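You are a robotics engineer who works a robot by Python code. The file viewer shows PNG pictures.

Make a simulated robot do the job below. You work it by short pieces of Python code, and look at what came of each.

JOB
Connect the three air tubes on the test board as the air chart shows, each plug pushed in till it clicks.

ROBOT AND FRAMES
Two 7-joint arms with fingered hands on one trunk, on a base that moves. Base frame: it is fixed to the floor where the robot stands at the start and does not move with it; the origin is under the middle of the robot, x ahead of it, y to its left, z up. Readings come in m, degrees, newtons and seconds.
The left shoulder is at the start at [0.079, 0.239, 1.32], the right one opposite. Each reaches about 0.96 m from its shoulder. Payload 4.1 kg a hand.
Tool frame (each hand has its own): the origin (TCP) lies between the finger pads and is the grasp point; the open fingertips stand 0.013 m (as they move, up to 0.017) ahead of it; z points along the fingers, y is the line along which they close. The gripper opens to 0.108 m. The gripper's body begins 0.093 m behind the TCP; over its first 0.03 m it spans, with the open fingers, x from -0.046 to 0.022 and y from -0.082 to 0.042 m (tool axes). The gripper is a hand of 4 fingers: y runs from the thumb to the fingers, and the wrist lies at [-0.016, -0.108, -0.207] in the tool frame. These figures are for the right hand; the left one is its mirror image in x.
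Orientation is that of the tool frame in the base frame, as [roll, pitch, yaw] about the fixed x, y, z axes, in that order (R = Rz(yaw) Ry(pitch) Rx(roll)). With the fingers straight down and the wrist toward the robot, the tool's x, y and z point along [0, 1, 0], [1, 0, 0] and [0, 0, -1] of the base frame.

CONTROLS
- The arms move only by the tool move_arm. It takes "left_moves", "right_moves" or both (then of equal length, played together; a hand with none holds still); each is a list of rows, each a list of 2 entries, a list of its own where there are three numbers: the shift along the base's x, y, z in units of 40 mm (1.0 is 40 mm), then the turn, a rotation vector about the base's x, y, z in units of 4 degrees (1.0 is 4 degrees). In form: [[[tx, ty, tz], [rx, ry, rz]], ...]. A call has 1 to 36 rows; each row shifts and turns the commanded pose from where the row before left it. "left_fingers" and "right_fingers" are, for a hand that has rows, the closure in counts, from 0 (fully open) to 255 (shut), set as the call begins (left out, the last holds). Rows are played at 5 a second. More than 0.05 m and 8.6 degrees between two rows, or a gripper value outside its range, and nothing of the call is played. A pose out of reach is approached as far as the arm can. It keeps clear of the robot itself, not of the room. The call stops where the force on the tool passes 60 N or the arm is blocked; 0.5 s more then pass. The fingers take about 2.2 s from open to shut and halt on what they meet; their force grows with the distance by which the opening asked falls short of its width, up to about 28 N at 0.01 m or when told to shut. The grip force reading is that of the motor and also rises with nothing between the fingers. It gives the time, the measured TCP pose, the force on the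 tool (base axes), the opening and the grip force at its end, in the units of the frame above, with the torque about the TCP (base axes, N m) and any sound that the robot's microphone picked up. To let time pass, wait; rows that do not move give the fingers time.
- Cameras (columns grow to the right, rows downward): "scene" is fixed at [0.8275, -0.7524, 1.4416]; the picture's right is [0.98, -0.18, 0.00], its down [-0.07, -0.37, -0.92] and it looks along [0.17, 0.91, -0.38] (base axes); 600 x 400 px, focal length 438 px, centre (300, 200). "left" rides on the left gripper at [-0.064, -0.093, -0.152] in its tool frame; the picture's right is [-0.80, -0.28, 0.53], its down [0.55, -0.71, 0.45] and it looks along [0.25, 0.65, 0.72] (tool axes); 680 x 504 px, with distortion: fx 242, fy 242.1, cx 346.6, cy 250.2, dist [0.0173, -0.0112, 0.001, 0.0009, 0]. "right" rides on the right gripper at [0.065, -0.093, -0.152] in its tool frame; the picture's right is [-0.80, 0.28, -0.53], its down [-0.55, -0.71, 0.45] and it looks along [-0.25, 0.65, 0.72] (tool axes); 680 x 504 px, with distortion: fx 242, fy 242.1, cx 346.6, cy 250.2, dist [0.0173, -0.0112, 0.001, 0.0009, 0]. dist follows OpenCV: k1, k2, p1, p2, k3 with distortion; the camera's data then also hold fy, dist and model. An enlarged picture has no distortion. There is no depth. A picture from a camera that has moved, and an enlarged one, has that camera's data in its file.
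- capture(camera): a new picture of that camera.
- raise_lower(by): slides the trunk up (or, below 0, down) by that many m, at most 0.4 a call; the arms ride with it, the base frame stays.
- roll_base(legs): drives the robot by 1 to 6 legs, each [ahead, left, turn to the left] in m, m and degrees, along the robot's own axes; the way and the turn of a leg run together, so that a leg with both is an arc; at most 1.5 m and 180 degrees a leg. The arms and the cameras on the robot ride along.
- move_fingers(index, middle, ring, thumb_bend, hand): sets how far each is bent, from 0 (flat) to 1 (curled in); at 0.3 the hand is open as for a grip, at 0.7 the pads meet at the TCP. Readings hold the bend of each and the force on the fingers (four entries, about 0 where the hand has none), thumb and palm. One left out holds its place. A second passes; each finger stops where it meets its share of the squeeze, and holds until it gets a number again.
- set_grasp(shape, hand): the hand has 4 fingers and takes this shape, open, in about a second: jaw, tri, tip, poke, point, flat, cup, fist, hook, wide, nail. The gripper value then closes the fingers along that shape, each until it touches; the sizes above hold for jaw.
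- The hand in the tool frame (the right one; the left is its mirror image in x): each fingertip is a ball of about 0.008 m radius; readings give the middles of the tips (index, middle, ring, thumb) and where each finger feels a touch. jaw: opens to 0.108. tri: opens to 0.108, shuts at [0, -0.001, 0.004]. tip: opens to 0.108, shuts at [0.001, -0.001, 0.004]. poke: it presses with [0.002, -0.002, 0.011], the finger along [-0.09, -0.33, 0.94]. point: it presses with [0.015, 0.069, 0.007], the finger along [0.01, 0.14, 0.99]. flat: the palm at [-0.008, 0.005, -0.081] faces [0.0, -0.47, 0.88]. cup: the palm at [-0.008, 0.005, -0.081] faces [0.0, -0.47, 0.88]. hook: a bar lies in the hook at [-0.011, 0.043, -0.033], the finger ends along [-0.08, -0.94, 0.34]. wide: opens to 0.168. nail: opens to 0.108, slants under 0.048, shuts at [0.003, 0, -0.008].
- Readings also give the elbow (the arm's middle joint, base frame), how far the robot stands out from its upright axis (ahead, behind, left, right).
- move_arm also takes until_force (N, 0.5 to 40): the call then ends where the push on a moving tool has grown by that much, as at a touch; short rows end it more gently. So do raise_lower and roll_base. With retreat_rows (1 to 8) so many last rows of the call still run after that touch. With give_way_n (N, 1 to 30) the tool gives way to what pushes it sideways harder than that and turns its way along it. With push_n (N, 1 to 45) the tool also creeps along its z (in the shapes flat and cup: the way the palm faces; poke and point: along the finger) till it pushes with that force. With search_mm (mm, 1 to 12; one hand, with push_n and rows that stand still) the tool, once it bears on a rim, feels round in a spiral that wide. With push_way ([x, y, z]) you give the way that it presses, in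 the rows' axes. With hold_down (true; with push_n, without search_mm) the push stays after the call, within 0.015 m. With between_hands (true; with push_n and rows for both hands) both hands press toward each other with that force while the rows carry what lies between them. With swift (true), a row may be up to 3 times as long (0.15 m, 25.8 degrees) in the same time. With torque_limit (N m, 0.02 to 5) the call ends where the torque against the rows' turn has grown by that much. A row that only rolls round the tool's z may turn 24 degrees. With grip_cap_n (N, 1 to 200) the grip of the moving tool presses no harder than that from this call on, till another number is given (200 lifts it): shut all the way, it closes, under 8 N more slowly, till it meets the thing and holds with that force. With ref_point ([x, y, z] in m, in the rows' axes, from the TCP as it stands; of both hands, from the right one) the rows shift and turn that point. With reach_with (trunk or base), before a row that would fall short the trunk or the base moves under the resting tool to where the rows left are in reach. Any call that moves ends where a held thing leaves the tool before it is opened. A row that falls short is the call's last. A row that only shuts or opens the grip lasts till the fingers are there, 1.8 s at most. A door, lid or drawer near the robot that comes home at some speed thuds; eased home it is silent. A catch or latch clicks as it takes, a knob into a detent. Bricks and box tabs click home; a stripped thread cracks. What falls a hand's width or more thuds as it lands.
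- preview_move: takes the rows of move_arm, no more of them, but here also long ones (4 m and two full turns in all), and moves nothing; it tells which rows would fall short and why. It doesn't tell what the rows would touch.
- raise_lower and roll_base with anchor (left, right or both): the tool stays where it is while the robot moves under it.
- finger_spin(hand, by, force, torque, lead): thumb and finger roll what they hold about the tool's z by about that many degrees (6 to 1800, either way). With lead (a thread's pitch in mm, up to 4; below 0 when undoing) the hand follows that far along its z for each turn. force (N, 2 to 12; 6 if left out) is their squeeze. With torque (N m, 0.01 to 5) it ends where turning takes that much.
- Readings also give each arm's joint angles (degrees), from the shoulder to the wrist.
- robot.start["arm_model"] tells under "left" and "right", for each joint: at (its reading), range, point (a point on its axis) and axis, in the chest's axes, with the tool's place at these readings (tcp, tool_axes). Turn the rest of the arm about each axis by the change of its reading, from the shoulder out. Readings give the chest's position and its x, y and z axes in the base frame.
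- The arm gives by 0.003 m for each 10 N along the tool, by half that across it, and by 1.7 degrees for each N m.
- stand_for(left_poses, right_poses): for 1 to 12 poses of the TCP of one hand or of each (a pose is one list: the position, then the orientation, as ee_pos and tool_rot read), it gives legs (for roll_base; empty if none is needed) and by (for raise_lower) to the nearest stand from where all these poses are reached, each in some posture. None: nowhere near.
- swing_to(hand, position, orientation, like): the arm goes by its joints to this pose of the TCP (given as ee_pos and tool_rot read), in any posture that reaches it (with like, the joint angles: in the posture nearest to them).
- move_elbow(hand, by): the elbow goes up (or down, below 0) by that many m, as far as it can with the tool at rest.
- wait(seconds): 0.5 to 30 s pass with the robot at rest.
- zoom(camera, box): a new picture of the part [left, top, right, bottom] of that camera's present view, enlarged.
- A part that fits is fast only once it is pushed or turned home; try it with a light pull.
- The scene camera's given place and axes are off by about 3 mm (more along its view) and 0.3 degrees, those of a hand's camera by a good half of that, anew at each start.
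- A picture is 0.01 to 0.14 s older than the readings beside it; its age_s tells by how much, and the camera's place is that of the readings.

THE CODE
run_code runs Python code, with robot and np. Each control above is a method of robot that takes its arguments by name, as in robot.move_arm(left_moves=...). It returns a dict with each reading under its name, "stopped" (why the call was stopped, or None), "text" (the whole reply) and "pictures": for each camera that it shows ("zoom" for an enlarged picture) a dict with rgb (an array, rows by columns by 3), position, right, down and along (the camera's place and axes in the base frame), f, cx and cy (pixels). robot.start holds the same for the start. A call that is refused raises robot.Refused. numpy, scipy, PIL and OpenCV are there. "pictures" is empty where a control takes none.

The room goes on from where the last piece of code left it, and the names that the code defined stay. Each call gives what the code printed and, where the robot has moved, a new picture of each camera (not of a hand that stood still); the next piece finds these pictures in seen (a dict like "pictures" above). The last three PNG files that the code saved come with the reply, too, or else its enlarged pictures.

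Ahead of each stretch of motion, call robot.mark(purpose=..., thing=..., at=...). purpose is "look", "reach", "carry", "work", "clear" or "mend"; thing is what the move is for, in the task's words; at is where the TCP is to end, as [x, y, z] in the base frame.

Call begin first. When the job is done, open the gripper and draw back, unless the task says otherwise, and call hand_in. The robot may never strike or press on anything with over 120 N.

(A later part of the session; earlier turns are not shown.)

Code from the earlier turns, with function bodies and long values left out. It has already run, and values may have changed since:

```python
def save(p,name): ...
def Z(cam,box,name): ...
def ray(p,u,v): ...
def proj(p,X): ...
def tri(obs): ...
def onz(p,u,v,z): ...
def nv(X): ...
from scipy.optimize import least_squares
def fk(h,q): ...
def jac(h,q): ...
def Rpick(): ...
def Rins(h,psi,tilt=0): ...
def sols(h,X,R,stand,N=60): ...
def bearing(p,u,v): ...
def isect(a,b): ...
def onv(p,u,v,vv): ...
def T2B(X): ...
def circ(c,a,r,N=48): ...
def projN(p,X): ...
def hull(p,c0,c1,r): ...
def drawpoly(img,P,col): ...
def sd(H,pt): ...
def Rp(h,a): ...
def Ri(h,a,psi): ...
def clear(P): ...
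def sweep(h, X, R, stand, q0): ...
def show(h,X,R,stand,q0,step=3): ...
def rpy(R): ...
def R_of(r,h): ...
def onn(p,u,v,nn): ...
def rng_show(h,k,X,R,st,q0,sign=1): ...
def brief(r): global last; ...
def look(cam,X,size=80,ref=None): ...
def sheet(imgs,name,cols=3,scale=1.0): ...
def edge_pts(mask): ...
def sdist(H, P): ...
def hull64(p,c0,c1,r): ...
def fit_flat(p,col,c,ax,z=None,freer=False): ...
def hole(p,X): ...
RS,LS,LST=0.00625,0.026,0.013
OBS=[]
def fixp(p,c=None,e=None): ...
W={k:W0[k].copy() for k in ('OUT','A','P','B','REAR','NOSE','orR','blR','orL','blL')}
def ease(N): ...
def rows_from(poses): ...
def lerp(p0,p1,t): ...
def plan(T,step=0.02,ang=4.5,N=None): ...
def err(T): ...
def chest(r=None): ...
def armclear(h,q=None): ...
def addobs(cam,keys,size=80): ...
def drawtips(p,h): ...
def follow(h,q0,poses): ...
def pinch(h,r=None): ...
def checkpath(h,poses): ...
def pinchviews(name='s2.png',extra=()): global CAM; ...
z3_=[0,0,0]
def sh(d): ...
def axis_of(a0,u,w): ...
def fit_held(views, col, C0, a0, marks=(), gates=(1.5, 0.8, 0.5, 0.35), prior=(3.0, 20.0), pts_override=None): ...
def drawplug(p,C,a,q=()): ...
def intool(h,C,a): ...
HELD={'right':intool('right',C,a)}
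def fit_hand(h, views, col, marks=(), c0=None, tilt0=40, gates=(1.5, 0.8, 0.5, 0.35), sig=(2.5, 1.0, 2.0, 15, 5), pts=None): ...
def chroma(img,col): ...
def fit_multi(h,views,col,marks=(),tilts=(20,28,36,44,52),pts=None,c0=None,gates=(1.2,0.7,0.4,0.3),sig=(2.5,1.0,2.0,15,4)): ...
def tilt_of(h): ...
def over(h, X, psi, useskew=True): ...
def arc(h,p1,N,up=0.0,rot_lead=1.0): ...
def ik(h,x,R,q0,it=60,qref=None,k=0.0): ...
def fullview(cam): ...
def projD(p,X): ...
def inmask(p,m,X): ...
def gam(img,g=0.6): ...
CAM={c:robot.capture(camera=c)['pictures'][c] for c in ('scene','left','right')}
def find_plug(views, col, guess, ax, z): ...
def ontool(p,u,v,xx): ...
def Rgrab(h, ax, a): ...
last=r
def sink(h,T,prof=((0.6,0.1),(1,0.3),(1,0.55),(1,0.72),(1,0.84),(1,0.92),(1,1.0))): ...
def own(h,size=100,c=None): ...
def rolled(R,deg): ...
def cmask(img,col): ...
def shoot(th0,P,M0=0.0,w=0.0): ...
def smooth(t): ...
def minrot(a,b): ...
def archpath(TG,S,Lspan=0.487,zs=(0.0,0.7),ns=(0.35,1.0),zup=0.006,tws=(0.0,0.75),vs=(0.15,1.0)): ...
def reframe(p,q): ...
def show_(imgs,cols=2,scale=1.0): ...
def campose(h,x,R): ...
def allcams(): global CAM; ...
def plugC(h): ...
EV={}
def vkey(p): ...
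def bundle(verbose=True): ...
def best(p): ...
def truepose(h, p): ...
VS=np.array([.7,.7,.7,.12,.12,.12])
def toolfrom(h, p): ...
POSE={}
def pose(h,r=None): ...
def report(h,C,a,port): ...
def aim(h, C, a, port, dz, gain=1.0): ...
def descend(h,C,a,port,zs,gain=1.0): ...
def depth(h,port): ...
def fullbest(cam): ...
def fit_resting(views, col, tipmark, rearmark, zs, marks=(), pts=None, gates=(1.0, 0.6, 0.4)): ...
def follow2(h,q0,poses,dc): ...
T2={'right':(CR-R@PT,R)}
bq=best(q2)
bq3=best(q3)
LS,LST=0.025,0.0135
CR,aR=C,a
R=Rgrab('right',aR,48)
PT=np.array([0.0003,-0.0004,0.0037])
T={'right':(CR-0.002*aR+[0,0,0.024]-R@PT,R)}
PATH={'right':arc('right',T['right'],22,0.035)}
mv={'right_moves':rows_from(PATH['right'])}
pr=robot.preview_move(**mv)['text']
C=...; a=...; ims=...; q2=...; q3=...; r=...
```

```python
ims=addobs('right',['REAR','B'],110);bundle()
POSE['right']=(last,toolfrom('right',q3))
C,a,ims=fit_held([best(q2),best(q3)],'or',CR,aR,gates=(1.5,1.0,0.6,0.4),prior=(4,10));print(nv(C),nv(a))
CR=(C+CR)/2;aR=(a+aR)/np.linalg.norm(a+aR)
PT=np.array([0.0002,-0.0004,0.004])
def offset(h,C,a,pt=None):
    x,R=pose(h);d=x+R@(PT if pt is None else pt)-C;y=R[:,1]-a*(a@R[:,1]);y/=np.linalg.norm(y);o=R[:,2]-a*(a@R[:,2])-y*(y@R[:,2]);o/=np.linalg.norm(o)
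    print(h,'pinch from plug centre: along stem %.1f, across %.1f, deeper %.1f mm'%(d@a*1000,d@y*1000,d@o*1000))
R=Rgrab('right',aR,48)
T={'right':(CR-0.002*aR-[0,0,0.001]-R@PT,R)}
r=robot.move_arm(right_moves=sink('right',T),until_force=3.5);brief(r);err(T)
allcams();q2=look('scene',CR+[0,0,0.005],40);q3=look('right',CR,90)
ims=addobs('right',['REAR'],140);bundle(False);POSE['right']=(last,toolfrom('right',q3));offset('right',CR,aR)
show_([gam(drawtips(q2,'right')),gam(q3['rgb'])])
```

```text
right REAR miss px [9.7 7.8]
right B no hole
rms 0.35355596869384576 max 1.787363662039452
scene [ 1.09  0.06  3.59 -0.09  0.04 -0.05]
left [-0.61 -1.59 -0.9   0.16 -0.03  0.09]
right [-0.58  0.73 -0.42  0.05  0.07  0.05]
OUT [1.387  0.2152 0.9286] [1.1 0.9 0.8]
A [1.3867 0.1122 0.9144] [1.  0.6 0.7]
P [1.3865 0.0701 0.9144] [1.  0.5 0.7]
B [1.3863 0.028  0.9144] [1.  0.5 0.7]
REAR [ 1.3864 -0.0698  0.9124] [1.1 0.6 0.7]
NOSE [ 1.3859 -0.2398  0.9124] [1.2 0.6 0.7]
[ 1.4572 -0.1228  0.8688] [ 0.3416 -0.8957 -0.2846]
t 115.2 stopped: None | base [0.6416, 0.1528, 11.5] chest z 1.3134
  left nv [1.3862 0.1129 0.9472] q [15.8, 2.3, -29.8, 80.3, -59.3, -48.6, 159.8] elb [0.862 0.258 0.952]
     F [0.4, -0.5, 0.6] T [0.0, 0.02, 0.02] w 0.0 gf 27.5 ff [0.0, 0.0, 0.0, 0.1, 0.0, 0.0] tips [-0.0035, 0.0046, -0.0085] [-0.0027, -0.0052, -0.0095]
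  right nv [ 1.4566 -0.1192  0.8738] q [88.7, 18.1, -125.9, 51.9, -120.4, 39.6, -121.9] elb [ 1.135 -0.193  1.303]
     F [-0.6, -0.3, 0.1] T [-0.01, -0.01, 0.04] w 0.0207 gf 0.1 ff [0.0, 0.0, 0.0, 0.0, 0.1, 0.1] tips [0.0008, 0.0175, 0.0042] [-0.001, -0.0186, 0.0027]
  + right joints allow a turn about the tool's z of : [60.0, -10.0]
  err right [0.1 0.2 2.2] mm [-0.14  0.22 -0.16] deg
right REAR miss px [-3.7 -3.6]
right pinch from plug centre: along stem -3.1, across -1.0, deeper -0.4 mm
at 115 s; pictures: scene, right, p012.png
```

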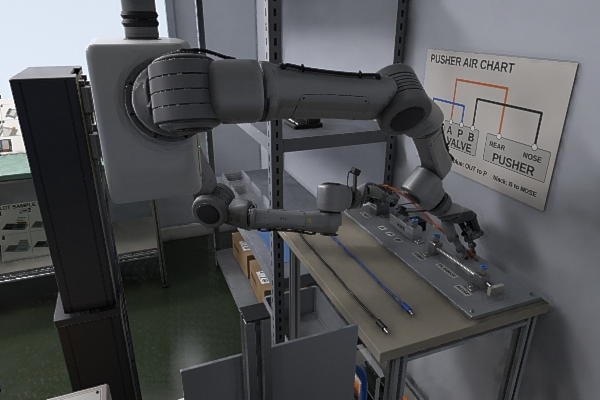

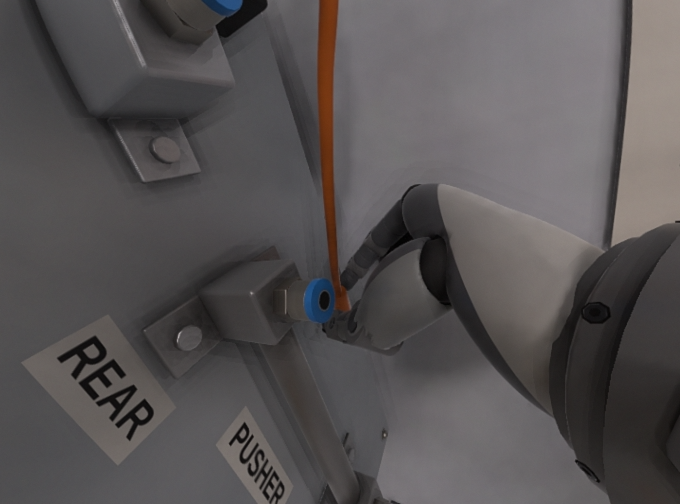

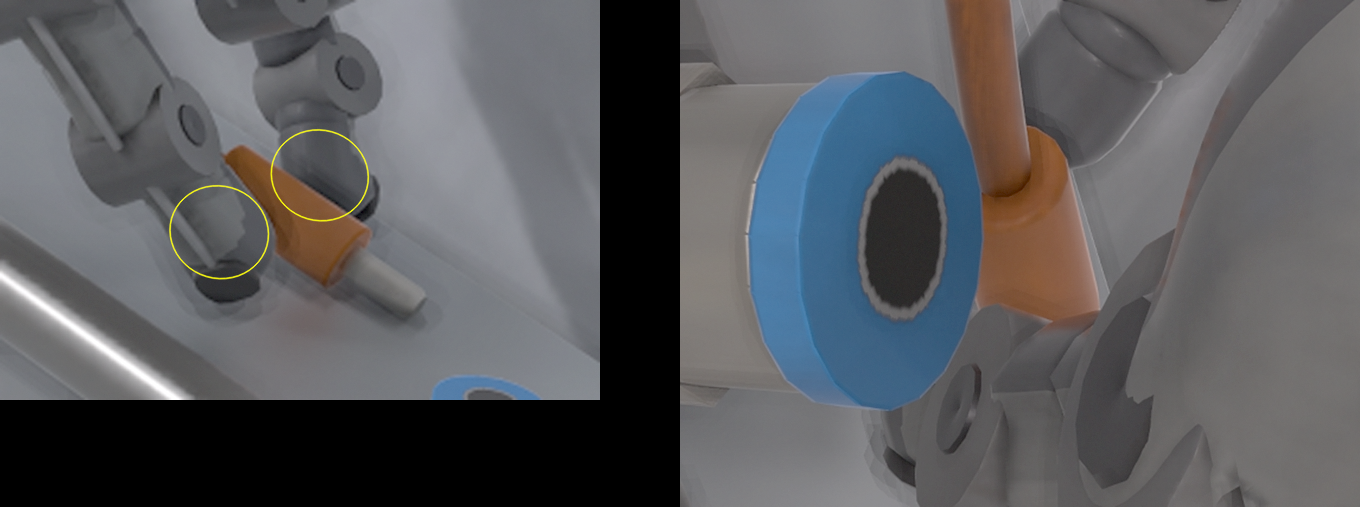

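```python
x,R=pose('right')
r=robot.move_arm(right_moves=[sh(0.0008*R[:,1]+[0,0,-0.0007]),sh([0,0,-0.0007])],until_force=2.5);brief(r)
r=robot.move_arm(right_moves=[sh(z3_)]*6,right_fingers=255,grip_cap_n=200);brief(r)
allcams();q2=look('scene',CR+[0,0,0.005],40);q3=look('right',CR,90)
show_([gam(q2['rgb']),gam(q3['rgb'])])
```

```text
t 116.2 stopped: stopped in row 2 (right hand): the force on the tool changed by as much as was asked; the commanded pose now lies on the row's line, as far along as the tool got | base [0.6415, 0.1528, 11.5] chest z 1.3134
  left nv [1.3853 0.1132 0.9475] q [15.8, 2.3, -29.8, 80.3, -59.3, -48.6, 159.8] elb [0.862 0.258 0.952]
     F [-0.6, 0.3, -0.3] T [-0.04, -0.01, 0.0] w 0.0 gf 28.5 ff [0.0, 0.0, 0.0, 0.0, 0.0, 0.0] tips [-0.0035, 0.0046, -0.0085] [-0.0027, -0.0052, -0.0095]
  right nv [ 1.4573 -0.1202  0.8732] q [88.5, 17.9, -125.9, 51.5, -120.2, 39.5, -122.3] elb [ 1.135 -0.197  1.3  ]
     F [0.5, 0.5, 0.4] T [-0.02, 0.0, 0.0] w 0.0213 gf 0.0 ff [0.8, 0.0, 0.0, 0.0, 0.0, 0.0] tips [0.0008, 0.0175, 0.0042] [-0.001, -0.0186, 0.0027]
  + right_touch : [[0.0029, 0.0181, 0.0133], None, None, None]
  + right joints allow a turn about the tool's z of : [60.0, -10.0]
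  + stopped in row 2 (right hand) : the force on the tool changed by as much as was asked; the commanded pose now lies on the row's line, as far along as the tool got
t 118.3 stopped: None | base [0.6415, 0.1528, 11.5] chest z 1.3134
  left nv [1.3852 0.1131 0.9477] q [15.9, 2.3, -29.8, 80.3, -59.3, -48.6, 159.8] elb [0.862 0.258 0.952]
     F [0.0, -0.8, 0.0] T [0.0, -0.04, -0.02] w 0.0 gf 27.5 ff [0.1, 0.1, 0.0, 0.0, 0.0, 0.1] tips [-0.0035, 0.0046, -0.0085] [-0.0027, -0.0052, -0.0095]
  right nv [ 1.4576 -0.1199  0.8724] q [88.5, 18.0, -125.9, 51.5, -120.3, 39.5, -122.2] elb [ 1.135 -0.195  1.301]
     F [-0.6, 0.2, 3.7] T [0.0, -0.01, 0.01] w 0.0063 gf 28.0 ff [31.0, 0.0, 0.1, 0.0, 27.7, 0.0] tips [0.0007, 0.0108, 0.0038] [0.0014, -0.0111, 0.0025]
  + left_mean force : [-0.01, 0.1, -0.23]
  + right_mean force : [0.42, 0.15, 2.58]
  + right_touch : [[0.0025, 0.0083, 0.0055], None, None, [0.001, -0.0055, 0.0032]]
  + right joints allow a turn about the tool's z of : [60.0, -10.0]
at 118 s; pictures: scene, right, p013.png
```

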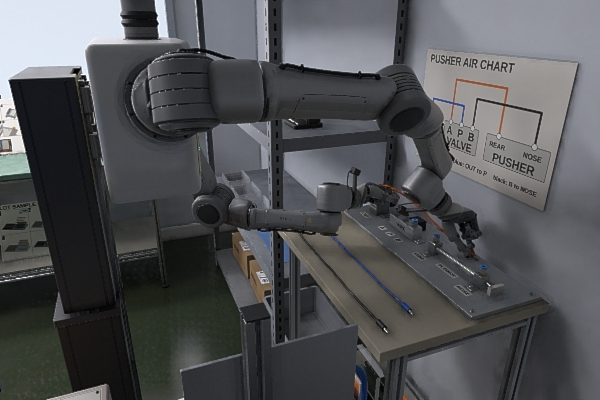

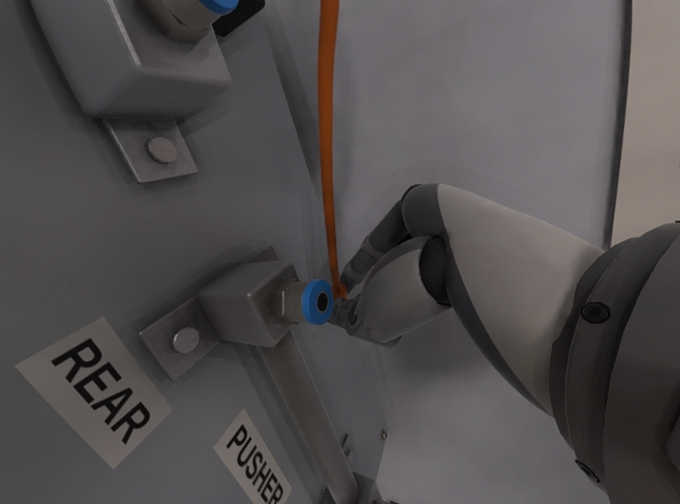

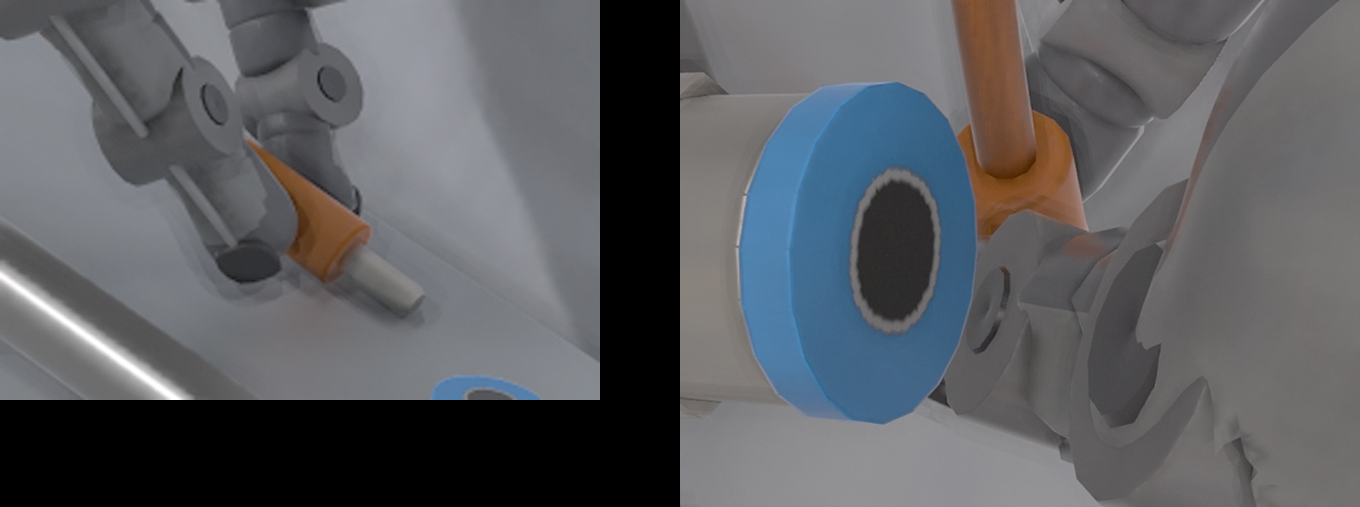

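```python
r=robot.move_arm(right_moves=[sh([0,0,0.003]),sh([0,0,0.006]),sh(np.array([0,0,0.008])-0.002*aR),sh(np.array([0,0,0.007])-0.003*aR),sh(np.array([0,0,0.004])-0.002*aR),sh(z3_),sh(z3_)]);brief(r)
allcams();x,R=pose('right');q2=look('scene',x+R@PT,40);q3=look('right',x+R@PT,90)
ims=addobs('right',['REAR'],110);bundle(False);POSE['right']=(last,toolfrom('right',q3))
C,a,ims=fit_multi('right',[best(q3),best(q2)],'or',tilts=(42,48,54),c0=[0,0,5],sig=(2.5,1.5,2.5,15,6));offset('right',C,a)
show_(ims+[gam(q3['rgb']),gam(q2['rgb'])])
```

```text
t 120.2 stopped: None | base [0.6416, 0.1528, 11.5] chest z 1.3134
  left nv [1.3853 0.1132 0.9476] q [15.8, 2.3, -29.8, 80.3, -59.3, -48.6, 159.8] elb [0.862 0.258 0.952]
     F [0.0, 0.3, 0.2] T [-0.01, 0.0, -0.02] w 0.0 gf 28.4 ff [0.1, 0.1, 0.0, 0.0, 0.0, 0.0] tips [-0.0035, 0.0046, -0.0085] [-0.0027, -0.0052, -0.0095]
  right nv [ 1.4556 -0.1123  0.9015] q [92.0, 19.6, -125.4, 55.8, -119.1, 41.2, -122.2] elb [ 1.135 -0.199  1.326]
     F [-0.5, -0.2, 0.0] T [0.0, -0.03, 0.0] w 0.0081 gf 12.6 ff [11.7, 0.0, 0.0, 0.0, 11.7, 0.0] tips [0.0007, 0.0108, 0.0038] [0.0002, -0.0116, 0.0038]
  + left_mean force : [-0.09, 0.36, -0.15]
  + right_mean force : [-0.04, 0.03, 0.03]
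  + right_touch : [[0.0015, 0.0059, 0.004], None, None, [0.0014, -0.006, 0.0025]]
  + right joints allow a turn about the tool's z of : [70.0, -20.0]
right REAR miss px [-9.3 -4.1]
right plug in tool: centre [0.9 2.2 5.7] axis [-0.537  0.177  0.825] tilt 56.9 skew 10.2
right pinch from plug centre: along stem -1.4, across -2.4, deeper -1.5 mm
at 120 s; pictures: scene, right, p014.png
```

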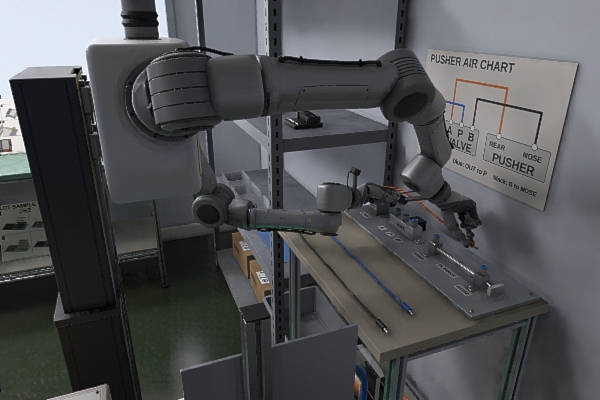

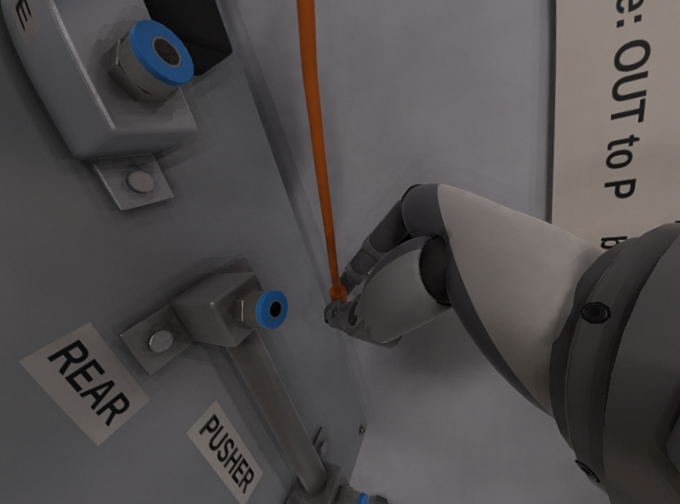

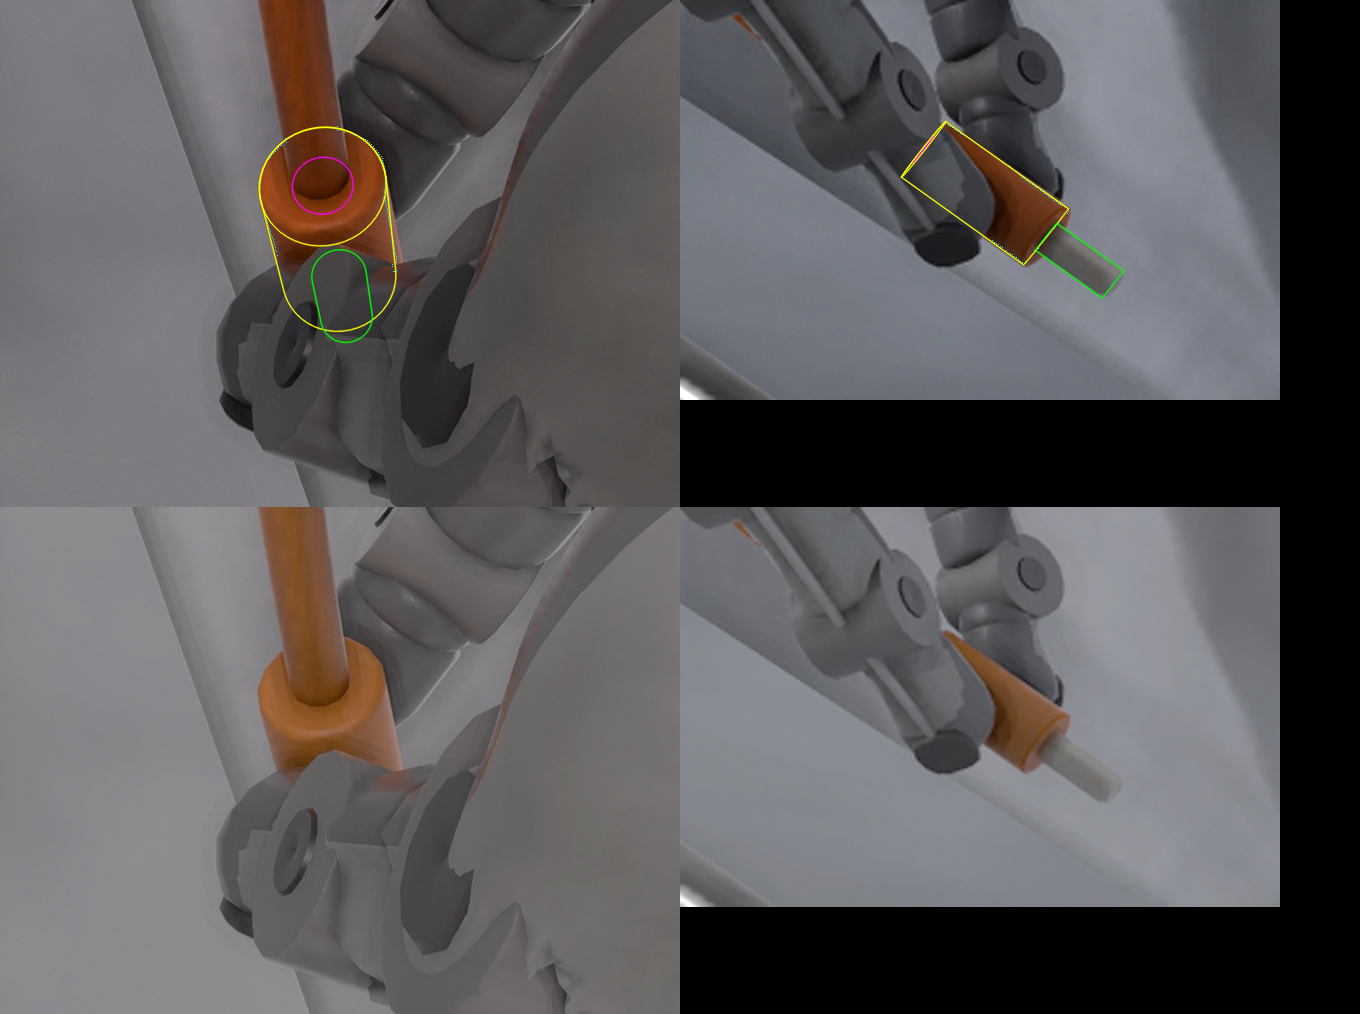

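```python
t48=np.radians(48);HELD['right']=(np.array([-0.0005,0.0,0.0058]),np.array([-np.cos(t48),0,np.sin(t48)]))
def plugpath(h,p1,N,zlead=0.55,up=0.008,lag=0.15,rot=(0.0,0.95)):
    # moves the held plug's centre: height leads, the way across lags; attitude by the shortest turn
    p0=pose(h);c=HELD[h][0];C0=p0[0]+p0[1]@c;C1=p1[0]+p1[1]@c;out=[]
    for t in ease(N):
        f=np.clip((t-lag)/(1-lag),0,1);fz=np.sin(np.pi/2*min(1,t/zlead))
        C=np.r_[C0[:2]+f*(C1-C0)[:2],C0[2]+fz*(C1-C0)[2]+up*np.sin(np.pi*t)]
        R=lerp(p0,p1,np.clip((t-rot[0])/(rot[1]-rot[0]),0,1))[1];out.append((C-R@c,R))
    return out
for psi in (55,62,68,75):
    T={'right':over('right',W['REAR']+[0,0,0.015],psi)}
    PATH={'right':plugpath('right',T['right'],22)}
    print(psi);qs=checkpath('right',PATH['right']+[over('right',W['REAR']-[0,0,0.014],psi)]);print(np.round(qs[::6]))
    print(robot.preview_move(right_moves=rows_from(PATH['right']+[over('right',W['REAR']-[0,0,0.014],psi)]))['text'][:150].split('\n')[0])
```

```text
55
right end q [  74.   44.  -94.   93. -161.   51.  -27.] min clear (0.093, 'wall')
[[  92.   20. -125.   56. -119.   41. -122.]
 [  95.   28. -121.   65. -121.   40. -105.]
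 [  92.   39. -111.   80. -135.   42.  -69.]
 [  81.   45.  -97.   92. -153.   49.  -36.]]
every row is in reach
62
right end q [  72.   46.  -91.   91. -160.   42.  -36.] min clear (0.092, 'wall')
[[  92.   20. -125.   56. -119.   41. -122.]
 [  95.   28. -121.   64. -119.   38. -108.]
 [  92.   40. -111.   79. -132.   37.  -75.]
 [  79.   48.  -95.   91. -152.   41.  -44.]]
every row is in reach
68
right end q [  69.   48.  -88.   89. -157.   35.  -45.] min clear (0.091, 'wall')
[[  92.   20. -125.   56. -119.   41. -122.]
 [  94.   29. -121.   64. -118.   37. -111.]
 [  92.   41. -111.   78. -128.   33.  -82.]
 [  77.   49.  -93.   89. -149.   34.  -53.]]
every row is in reach
75
right end q [  68.   49.  -86.   85. -150.   25.  -59.] min clear (0.09, 'wall')
[[  92.   20. -125.   56. -119.   41. -122.]
 [  94.   29. -120.   63. -116.   36. -114.]
 [  91.   42. -111.   76. -122.   28.  -91.]
 [  76.   50.  -93.   85. -141.   25.  -66.]]
every row is in reach
at 120 s; pictures: scene
```

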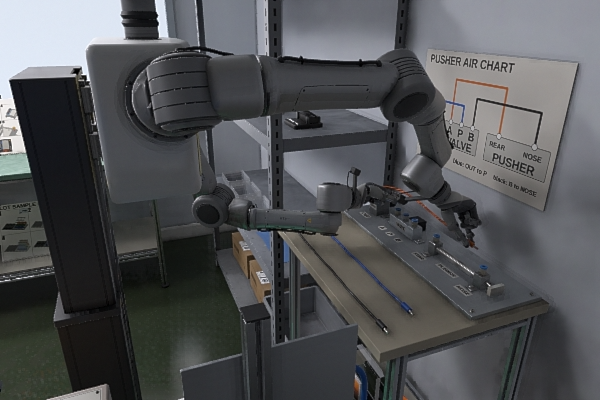

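```python
T={'right':over('right',W['REAR']+[0,0,0.014],75)}
PATH={'right':plugpath('right',T['right'],22)}
robot.mark(purpose='carry',thing='orange tube plug to port REAR',at=[float(v) for v in T['right'][0]])
r=robot.move_arm(right_moves=rows_from(PATH['right']));brief(r);err(T)
allcams();q2=look('scene',plugC('right')-[0,0,0.018],40);q3=look('right',plugC('right'),90)
show_([gam(q2['rgb']),gam(q3['rgb'])])
```

```text
t 125.3 stopped: None | base [0.6416, 0.1528, 11.5] chest z 1.3133
  left nv [1.3868 0.1122 0.9477] q [15.9, 2.3, -29.8, 80.2, -59.3, -48.6, 159.8] elb [0.862 0.258 0.952]
     F [-0.7, -0.3, 0.3] T [-0.03, 0.0, 0.02] w 0.0 gf 27.8 ff [0.1, 0.1, 0.0, 0.1, 0.0, 0.1] tips [-0.0035, 0.0046, -0.0085] [-0.0034, -0.0054, -0.01]
  right nv [ 1.3858 -0.0753  0.9587] q [69.2, 51.1, -84.9, 87.5, -145.5, 26.5, -62.3] elb [ 1.065 -0.422  1.274]
     F [-0.6, -0.4, 0.2] T [-0.03, 0.01, 0.04] w 0.0081 gf 12.6 ff [11.6, 0.0, 0.0, 0.1, 11.6, 0.0] tips [0.0007, 0.0108, 0.0038] [0.0002, -0.0116, 0.0038]
  + right_touch : [[0.0009, 0.0055, 0.0037], None, None, [0.0006, -0.006, 0.0032]]
  + right joints allow a turn about the tool's z of : [150.0, -130.0]
  err right [ 0.5 -2.2  1.7] mm [ 0.02  0.07 -0.08] deg
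at 126 s; pictures: scene, right, p015.png
```

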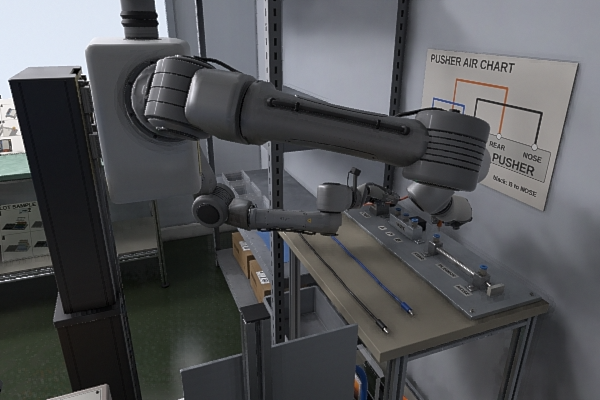

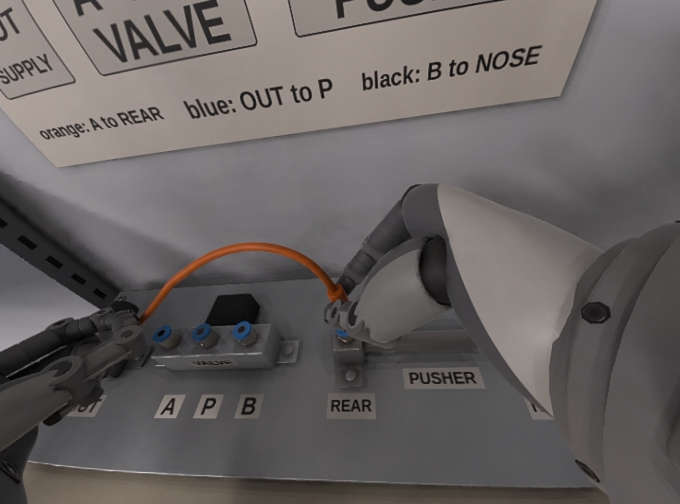

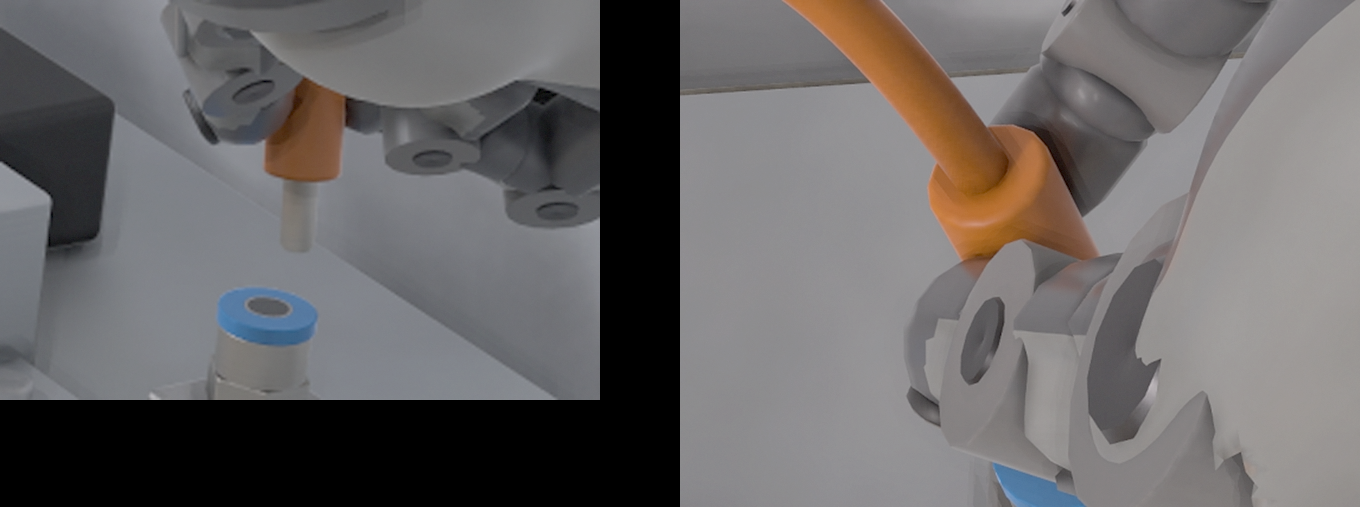

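```python
ims=addobs('right',['A','P','B'],70)
hh=hole(best(q2),W['REAR']);OBS.append(('REAR',q2,hh[0],1.0));bundle()
POSE['right']=(last,toolfrom('right',q3))
b2,b3=best(q2),best(q3)
C,a,ims=fit_multi('right',[b3,b2],'or',tilts=(30,38,46),marks=[(b2,0.026,296.5,246,1.5),(b3,-0.0125,296,170,3)],c0=[0,0,5],sig=(2.5,1.5,2.5,15,6));offset('right',C,a);report('right',C,a,'REAR');PLr=(C,a)
drawpoly(ims[1],projN(b2,circ(W['REAR'],[0,0,1],0.0037))-0.5,(255,0,0));drawpoly(ims[1],projN(b2,np.array([W['REAR'],W['REAR']+[0,0,0.05]]))-0.5,(255,0,0))
show_(ims)
show_([CAM['left']['rgb']],1)
```

```text
right A miss px [ 1.7 -5.6]
right P miss px [ 2.4 -6.5]
right B miss px [ 1.4 -7.1]
rms 0.3344234991466113 max 1.7760406838702723
scene [ 0.8   0.26  3.86 -0.08  0.05 -0.04]
left [-0.63 -1.55 -0.9   0.16 -0.03  0.1 ]
right [-0.48  1.01 -0.56  0.06  0.06  0.05]
OUT [1.3869 0.2152 0.9286] [0.9 0.8 0.7]
A [1.3866 0.1122 0.9144] [0.8 0.6 0.6]
P [1.3864 0.0701 0.9144] [0.8 0.5 0.6]
B [1.3862 0.028  0.9144] [0.9 0.5 0.6]
REAR [ 1.3861 -0.0698  0.9124] [0.9 0.5 0.6]
NOSE [ 1.3857 -0.2398  0.9123] [1.1 0.6 0.6]
right plug in tool: centre [-0.9  0.5  6.1] axis [-0.79  -0.049  0.611] tilt 37.7 skew -2.8
right pinch from plug centre: along stem -2.2, across -1.0, deeper -1.0 mm
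right tip - port (n,v,z mm) [-2.5 -7.1 15.8] axis [-0.096 -0.158 -0.983] lean deg 10.7
at 129 s; pictures: p016.png, p017.png
```

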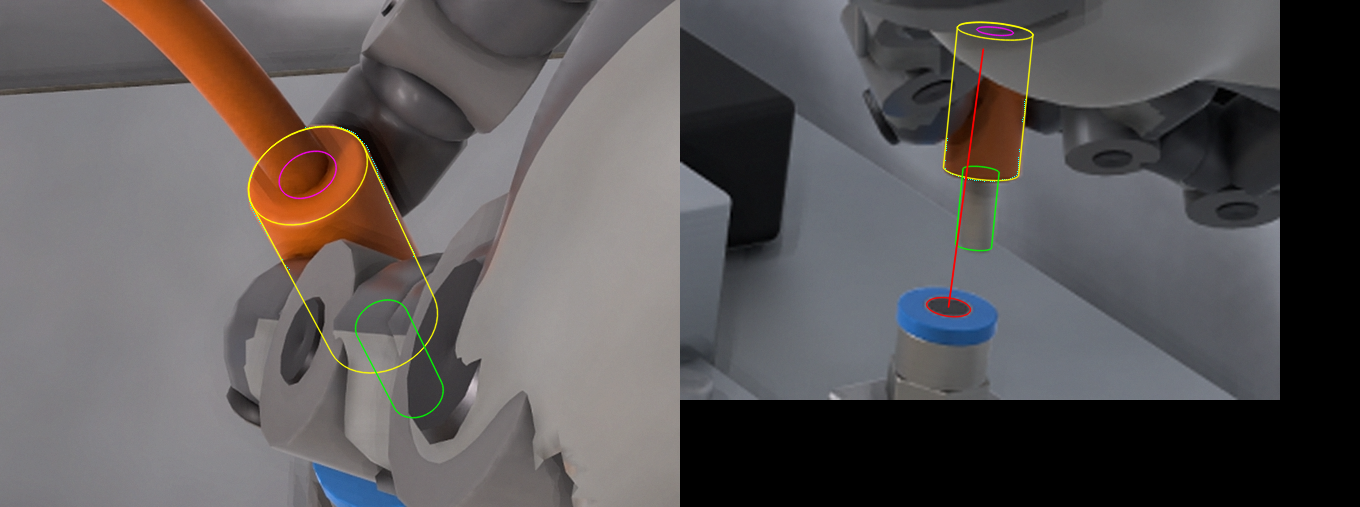

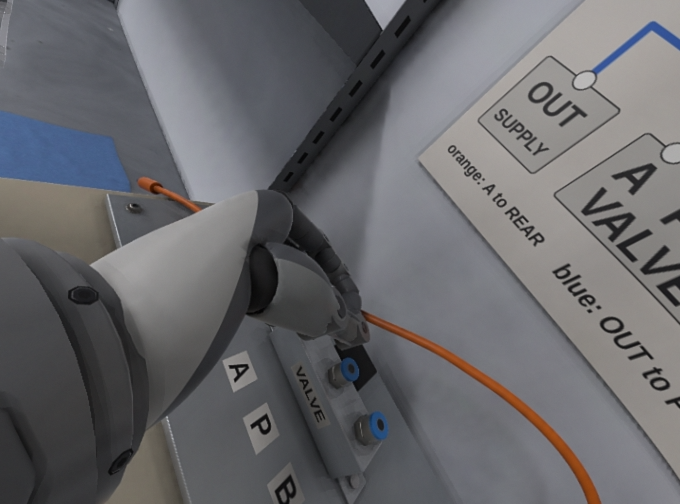

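```python
def toaim(h,C,a,port,dz,N=5,gain=1.0):
    p1=aim(h,C,a,port,dz,gain);p0=pose(h);tip=C+a*(LS/2+LST);tl=p0[1].T@(tip-p0[0]);t1=p1[0]+p1[1]@tl;ps=[]
    for t in ease(N):
        R=lerp(p0,p1,t)[1];ps.append((tip+t*(t1-tip)-R@tl,R))
    return rows_from(ps)
r=robot.move_arm(right_moves=toaim('right',*PLr,'REAR',0.005,6));brief(r)
q2=look('scene',W['REAR']+[0,0,0.014],36);CAM['right']=robot.capture(camera='right')['pictures']['right'];q3=look('right',plugC('right'),90)
qp=[look('right',W[k],70) for k in ('P','B')]
show_([gam(q2['rgb']),gam(q3['rgb'])])
```

```text
t 133.8 stopped: None | base [0.6416, 0.1528, 11.5] chest z 1.3133
  left nv [1.3868 0.1122 0.9477] q [15.9, 2.3, -29.8, 80.2, -59.3, -48.5, 159.8] elb [0.862 0.258 0.952]
     F [-0.2, 0.8, 0.7] T [0.0, 0.0, -0.01] w 0.0 gf 27.6 ff [0.1, 0.0, 0.1, 0.0, 0.0, 0.0] tips [-0.0035, 0.0046, -0.0085] [-0.0034, -0.0054, -0.01]
  right nv [ 1.3847 -0.0725  0.9469] q [53.7, 50.1, -68.1, 87.2, -157.1, 20.6, -62.3] elb [ 1.026 -0.441  1.197]
     F [-0.3, -1.1, -1.1] T [-0.02, 0.0, 0.02] w 0.0074 gf 11.9 ff [12.1, 0.0, 0.0, 0.0, 12.1, 0.1] tips [0.0007, 0.0108, 0.0038] [-0.0001, -0.0129, 0.0029]
  + right_touch : [[0.0006, 0.0068, 0.0037], None, None, [0.0013, -0.0075, 0.0033]]
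  + right joints allow a turn about the tool's z of : [160.0, -120.0]
at 135 s; pictures: scene, right, p018.png
```

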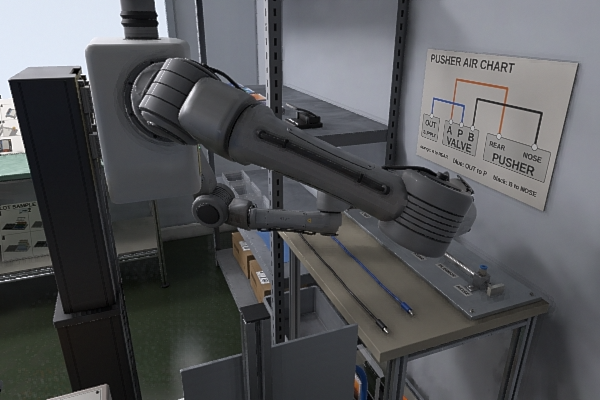

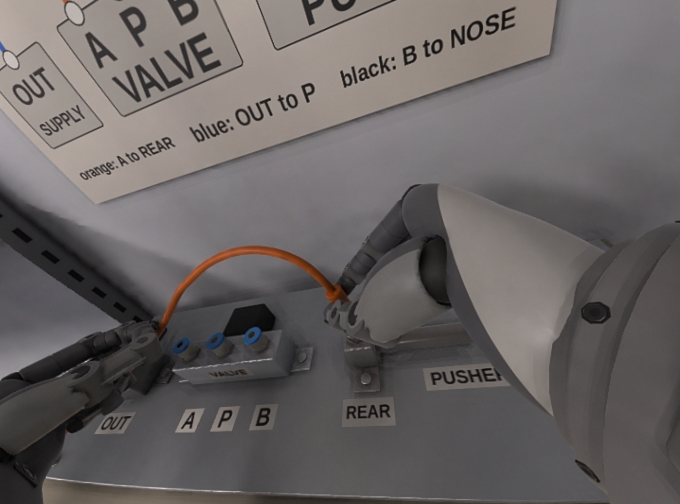

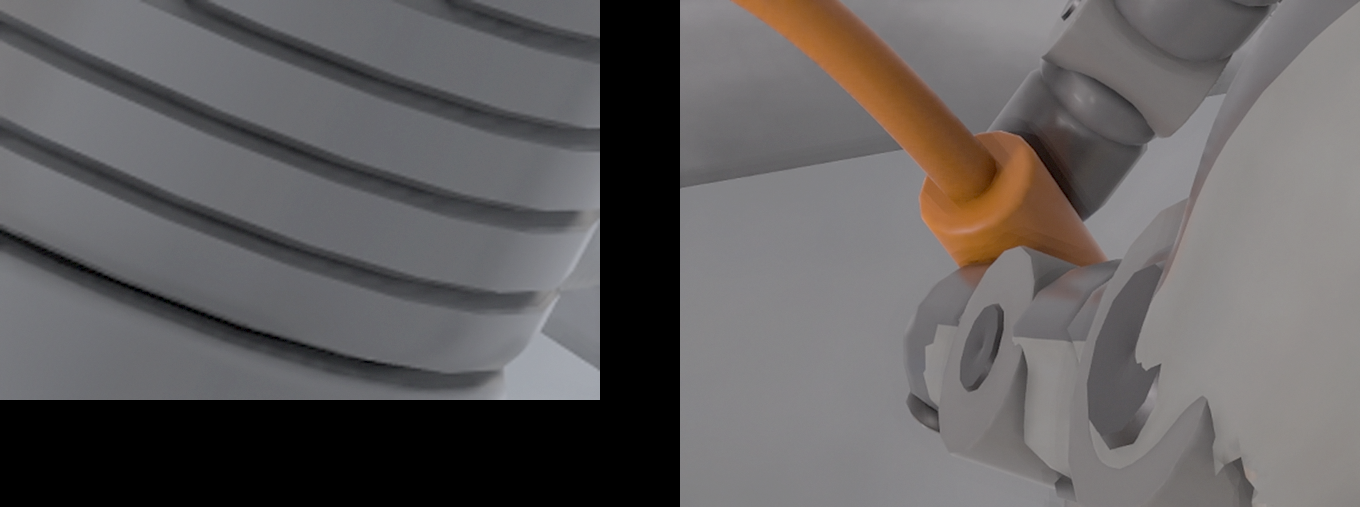

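```python
q3a=q3
robot.mark(purpose='look',thing='orange tube plug over port REAR',at=[float(v) for v in pose('right')[0]])
r=robot.move_elbow(hand='right',by=0.09);brief(r)
q2=look('scene',W['REAR']+[0,0,0.014],36);CAM['right']=robot.capture(camera='right')['pictures']['right'];q3=look('right',plugC('right'),90)
qp=[look('right',W[k],70) for k in ('P','B')]
show_([gam(q2['rgb']),gam(q3['rgb']),gam(reframe(q3a,q3))],2)
```

```text
t 135.7 stopped: None | base [0.6416, 0.1528, 11.5] chest z 1.315
  left nv [1.3867 0.112  0.9476] q [15.9, 2.3, -29.8, 79.9, -59.5, -48.4, 160.2] elb [0.864 0.26  0.952]
     F [-0.1, -0.6, 0.3] T [-0.03, 0.01, 0.02] w 0.0 gf 28.2 ff [0.0, 0.0, 0.0, 0.0, 0.0, 0.0] tips [-0.0035, 0.0046, -0.0085] [-0.0034, -0.0054, -0.01]
  right nv [ 1.3852 -0.0723  0.9464] q [56.9, 50.5, -73.0, 88.1, -163.2, 20.9, -52.7] elb [ 1.035 -0.439  1.215]
     F [0.0, 0.5, -0.4] T [0.0, 0.0, -0.01] w 0.0083 gf 12.8 ff [12.3, 0.0, 0.0, 0.0, 12.3, 0.1] tips [0.0007, 0.0108, 0.0038] [-0.0005, -0.0119, 0.0032]
  + right_touch : [[0.0012, 0.0054, 0.0039], None, None, [0.0012, -0.0068, 0.0027]]
  + right hand out of reach, approached as far as the arm can : row 1
at 136 s; pictures: scene, p019.png
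```

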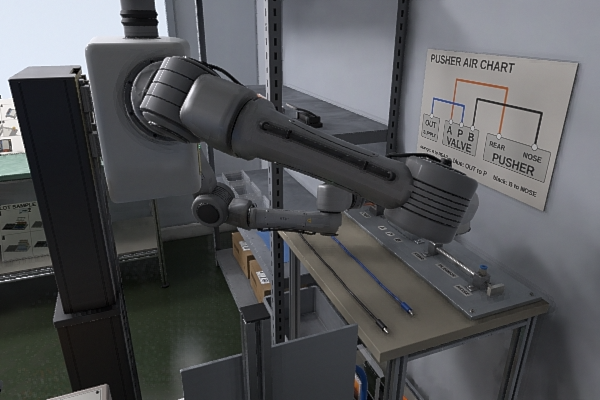

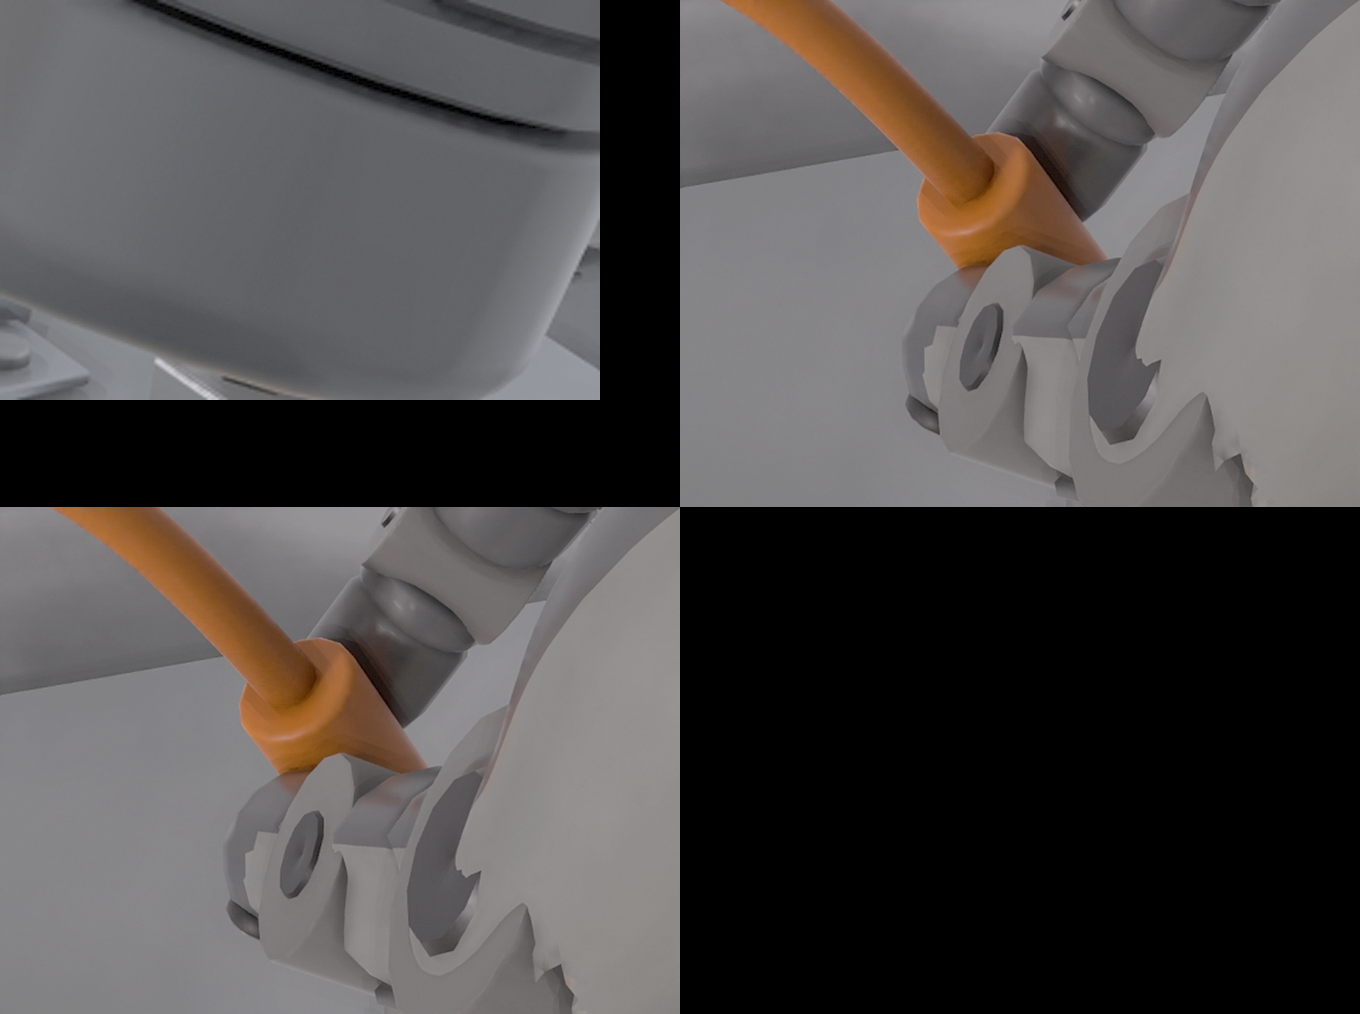

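```python
for k,p in zip(('P','B'),qp): OBS.append((k,p,hole(fixp(p),W[k])[0],1.5))
def pinview(h,items):
    # pose correction of this one view from ports with known places
    ps=[(k,p,hole(fixp(p),W[k])) for k,p in items];ps=[(k,p,hh[0]) for k,p,hh in ps if hh is not None and hh[2]<60]
    if not ps: print('no port seen');return
    f=lambda e:np.r_[np.concatenate([(projN(fixp(p,None,e),W[k][None])[0]-uv)/2.0 for k,p,uv in ps]),e/VS]
    s=least_squares(f,np.zeros(6));EV[vkey(ps[0][1])]=s.x;print(h,'pinned by',[k for k,_,_ in ps],np.round(s.x,2))
pinview('right',list(zip(('P','B'),qp)))
POSE['right']=(last,toolfrom('right',q3))
def fit_pivot(h,views,col,marks,tilts,c0,skew0,sig=(1.5,0.5,1.5,30,1.5),pts=None):
    x,R=pose(h);s=1 if h=='right' else -1
    Ps=[edge_pts(cmask(p['rgb'],col))[::2] for p in views] if pts is None else pts
    pxs=[p['f']/((x-p['position'])@p['along'])/1000 for p in views];bst=None
    def un(v):
        t,k=np.radians(v[3]),np.radians(v[4]);return x+R@v[:3]/1000,R@np.array([-s*np.cos(t)*np.cos(k),np.sin(k),np.sin(t)*np.cos(k)])
    Hs=lambda v:[hull64(p,un(v)[0]-un(v)[1]*LS/2,un(v)[0]+un(v)[1]*LS/2,RS) for p in views]
    for t0 in tilts:
        v0=np.r_[c0,t0,skew0]
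        def mres(v):
            C,a=un(v);o=[]
            for p,d,u,w,sg in marks: o+=list((projN(p,(C+a*d)[None])[0]-[u,w])/sg)
            return np.r_[o,(v-v0)/np.array(sig)]
        v=least_squares(mres,v0).x if marks else v0.copy()
        for g in (1.2,0.7,0.4):
            Q=[P[np.abs(sdist(H,P))<g*px] if len(P) else P for H,P,px in zip(Hs(v),Ps,pxs)]
            v=least_squares(lambda v:np.concatenate([sdist(H,q)/px/0.15/np.sqrt(3*px) for H,q,px in zip(Hs(v),Q,pxs) if len(q)]+[mres(v)]),v,loss='soft_l1',max_nfev=12).x
        sc=sum(np.exp(-(sdist(H,P)/px/0.2)**2).sum()/px for H,P,px in zip(Hs(v),Ps,pxs) if len(P))
        if bst is None or sc>bst[0]:bst=(sc,v,Q)
    C,a=un(bst[1]);HELD[h]=intool(h,C,a);return C,a,[drawplug(p,C,a,q) for p,q in zip(views,bst[2])]
b3=best(q3)
C,a,ims=fit_pivot('right',[b3],'or',[(b3,-0.0125,285,178,4)],(26,32),[-0.9,0.5,6.1],-2.8);report('right',C,a,'REAR');offset('right',C,a);PLr=(C,a)
show_(ims,1)
```

```text
right pinned by ['P', 'B'] [ 0.42 -0.11  0.21  0.01 -0.05 -0.03]
right plug in tool: centre [-1.2  0.3  6.1] axis [-0.876 -0.05   0.48 ] tilt 28.7 skew -2.9
right tip - port (n,v,z mm) [-1.6 -3.6  4.8] axis [-0.039 -0.147 -0.988] lean deg 8.8
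right pinch from plug centre: along stem -2.2, across -0.8, deeper -1.2 mm
at 136 s; pictures: p020.png
```

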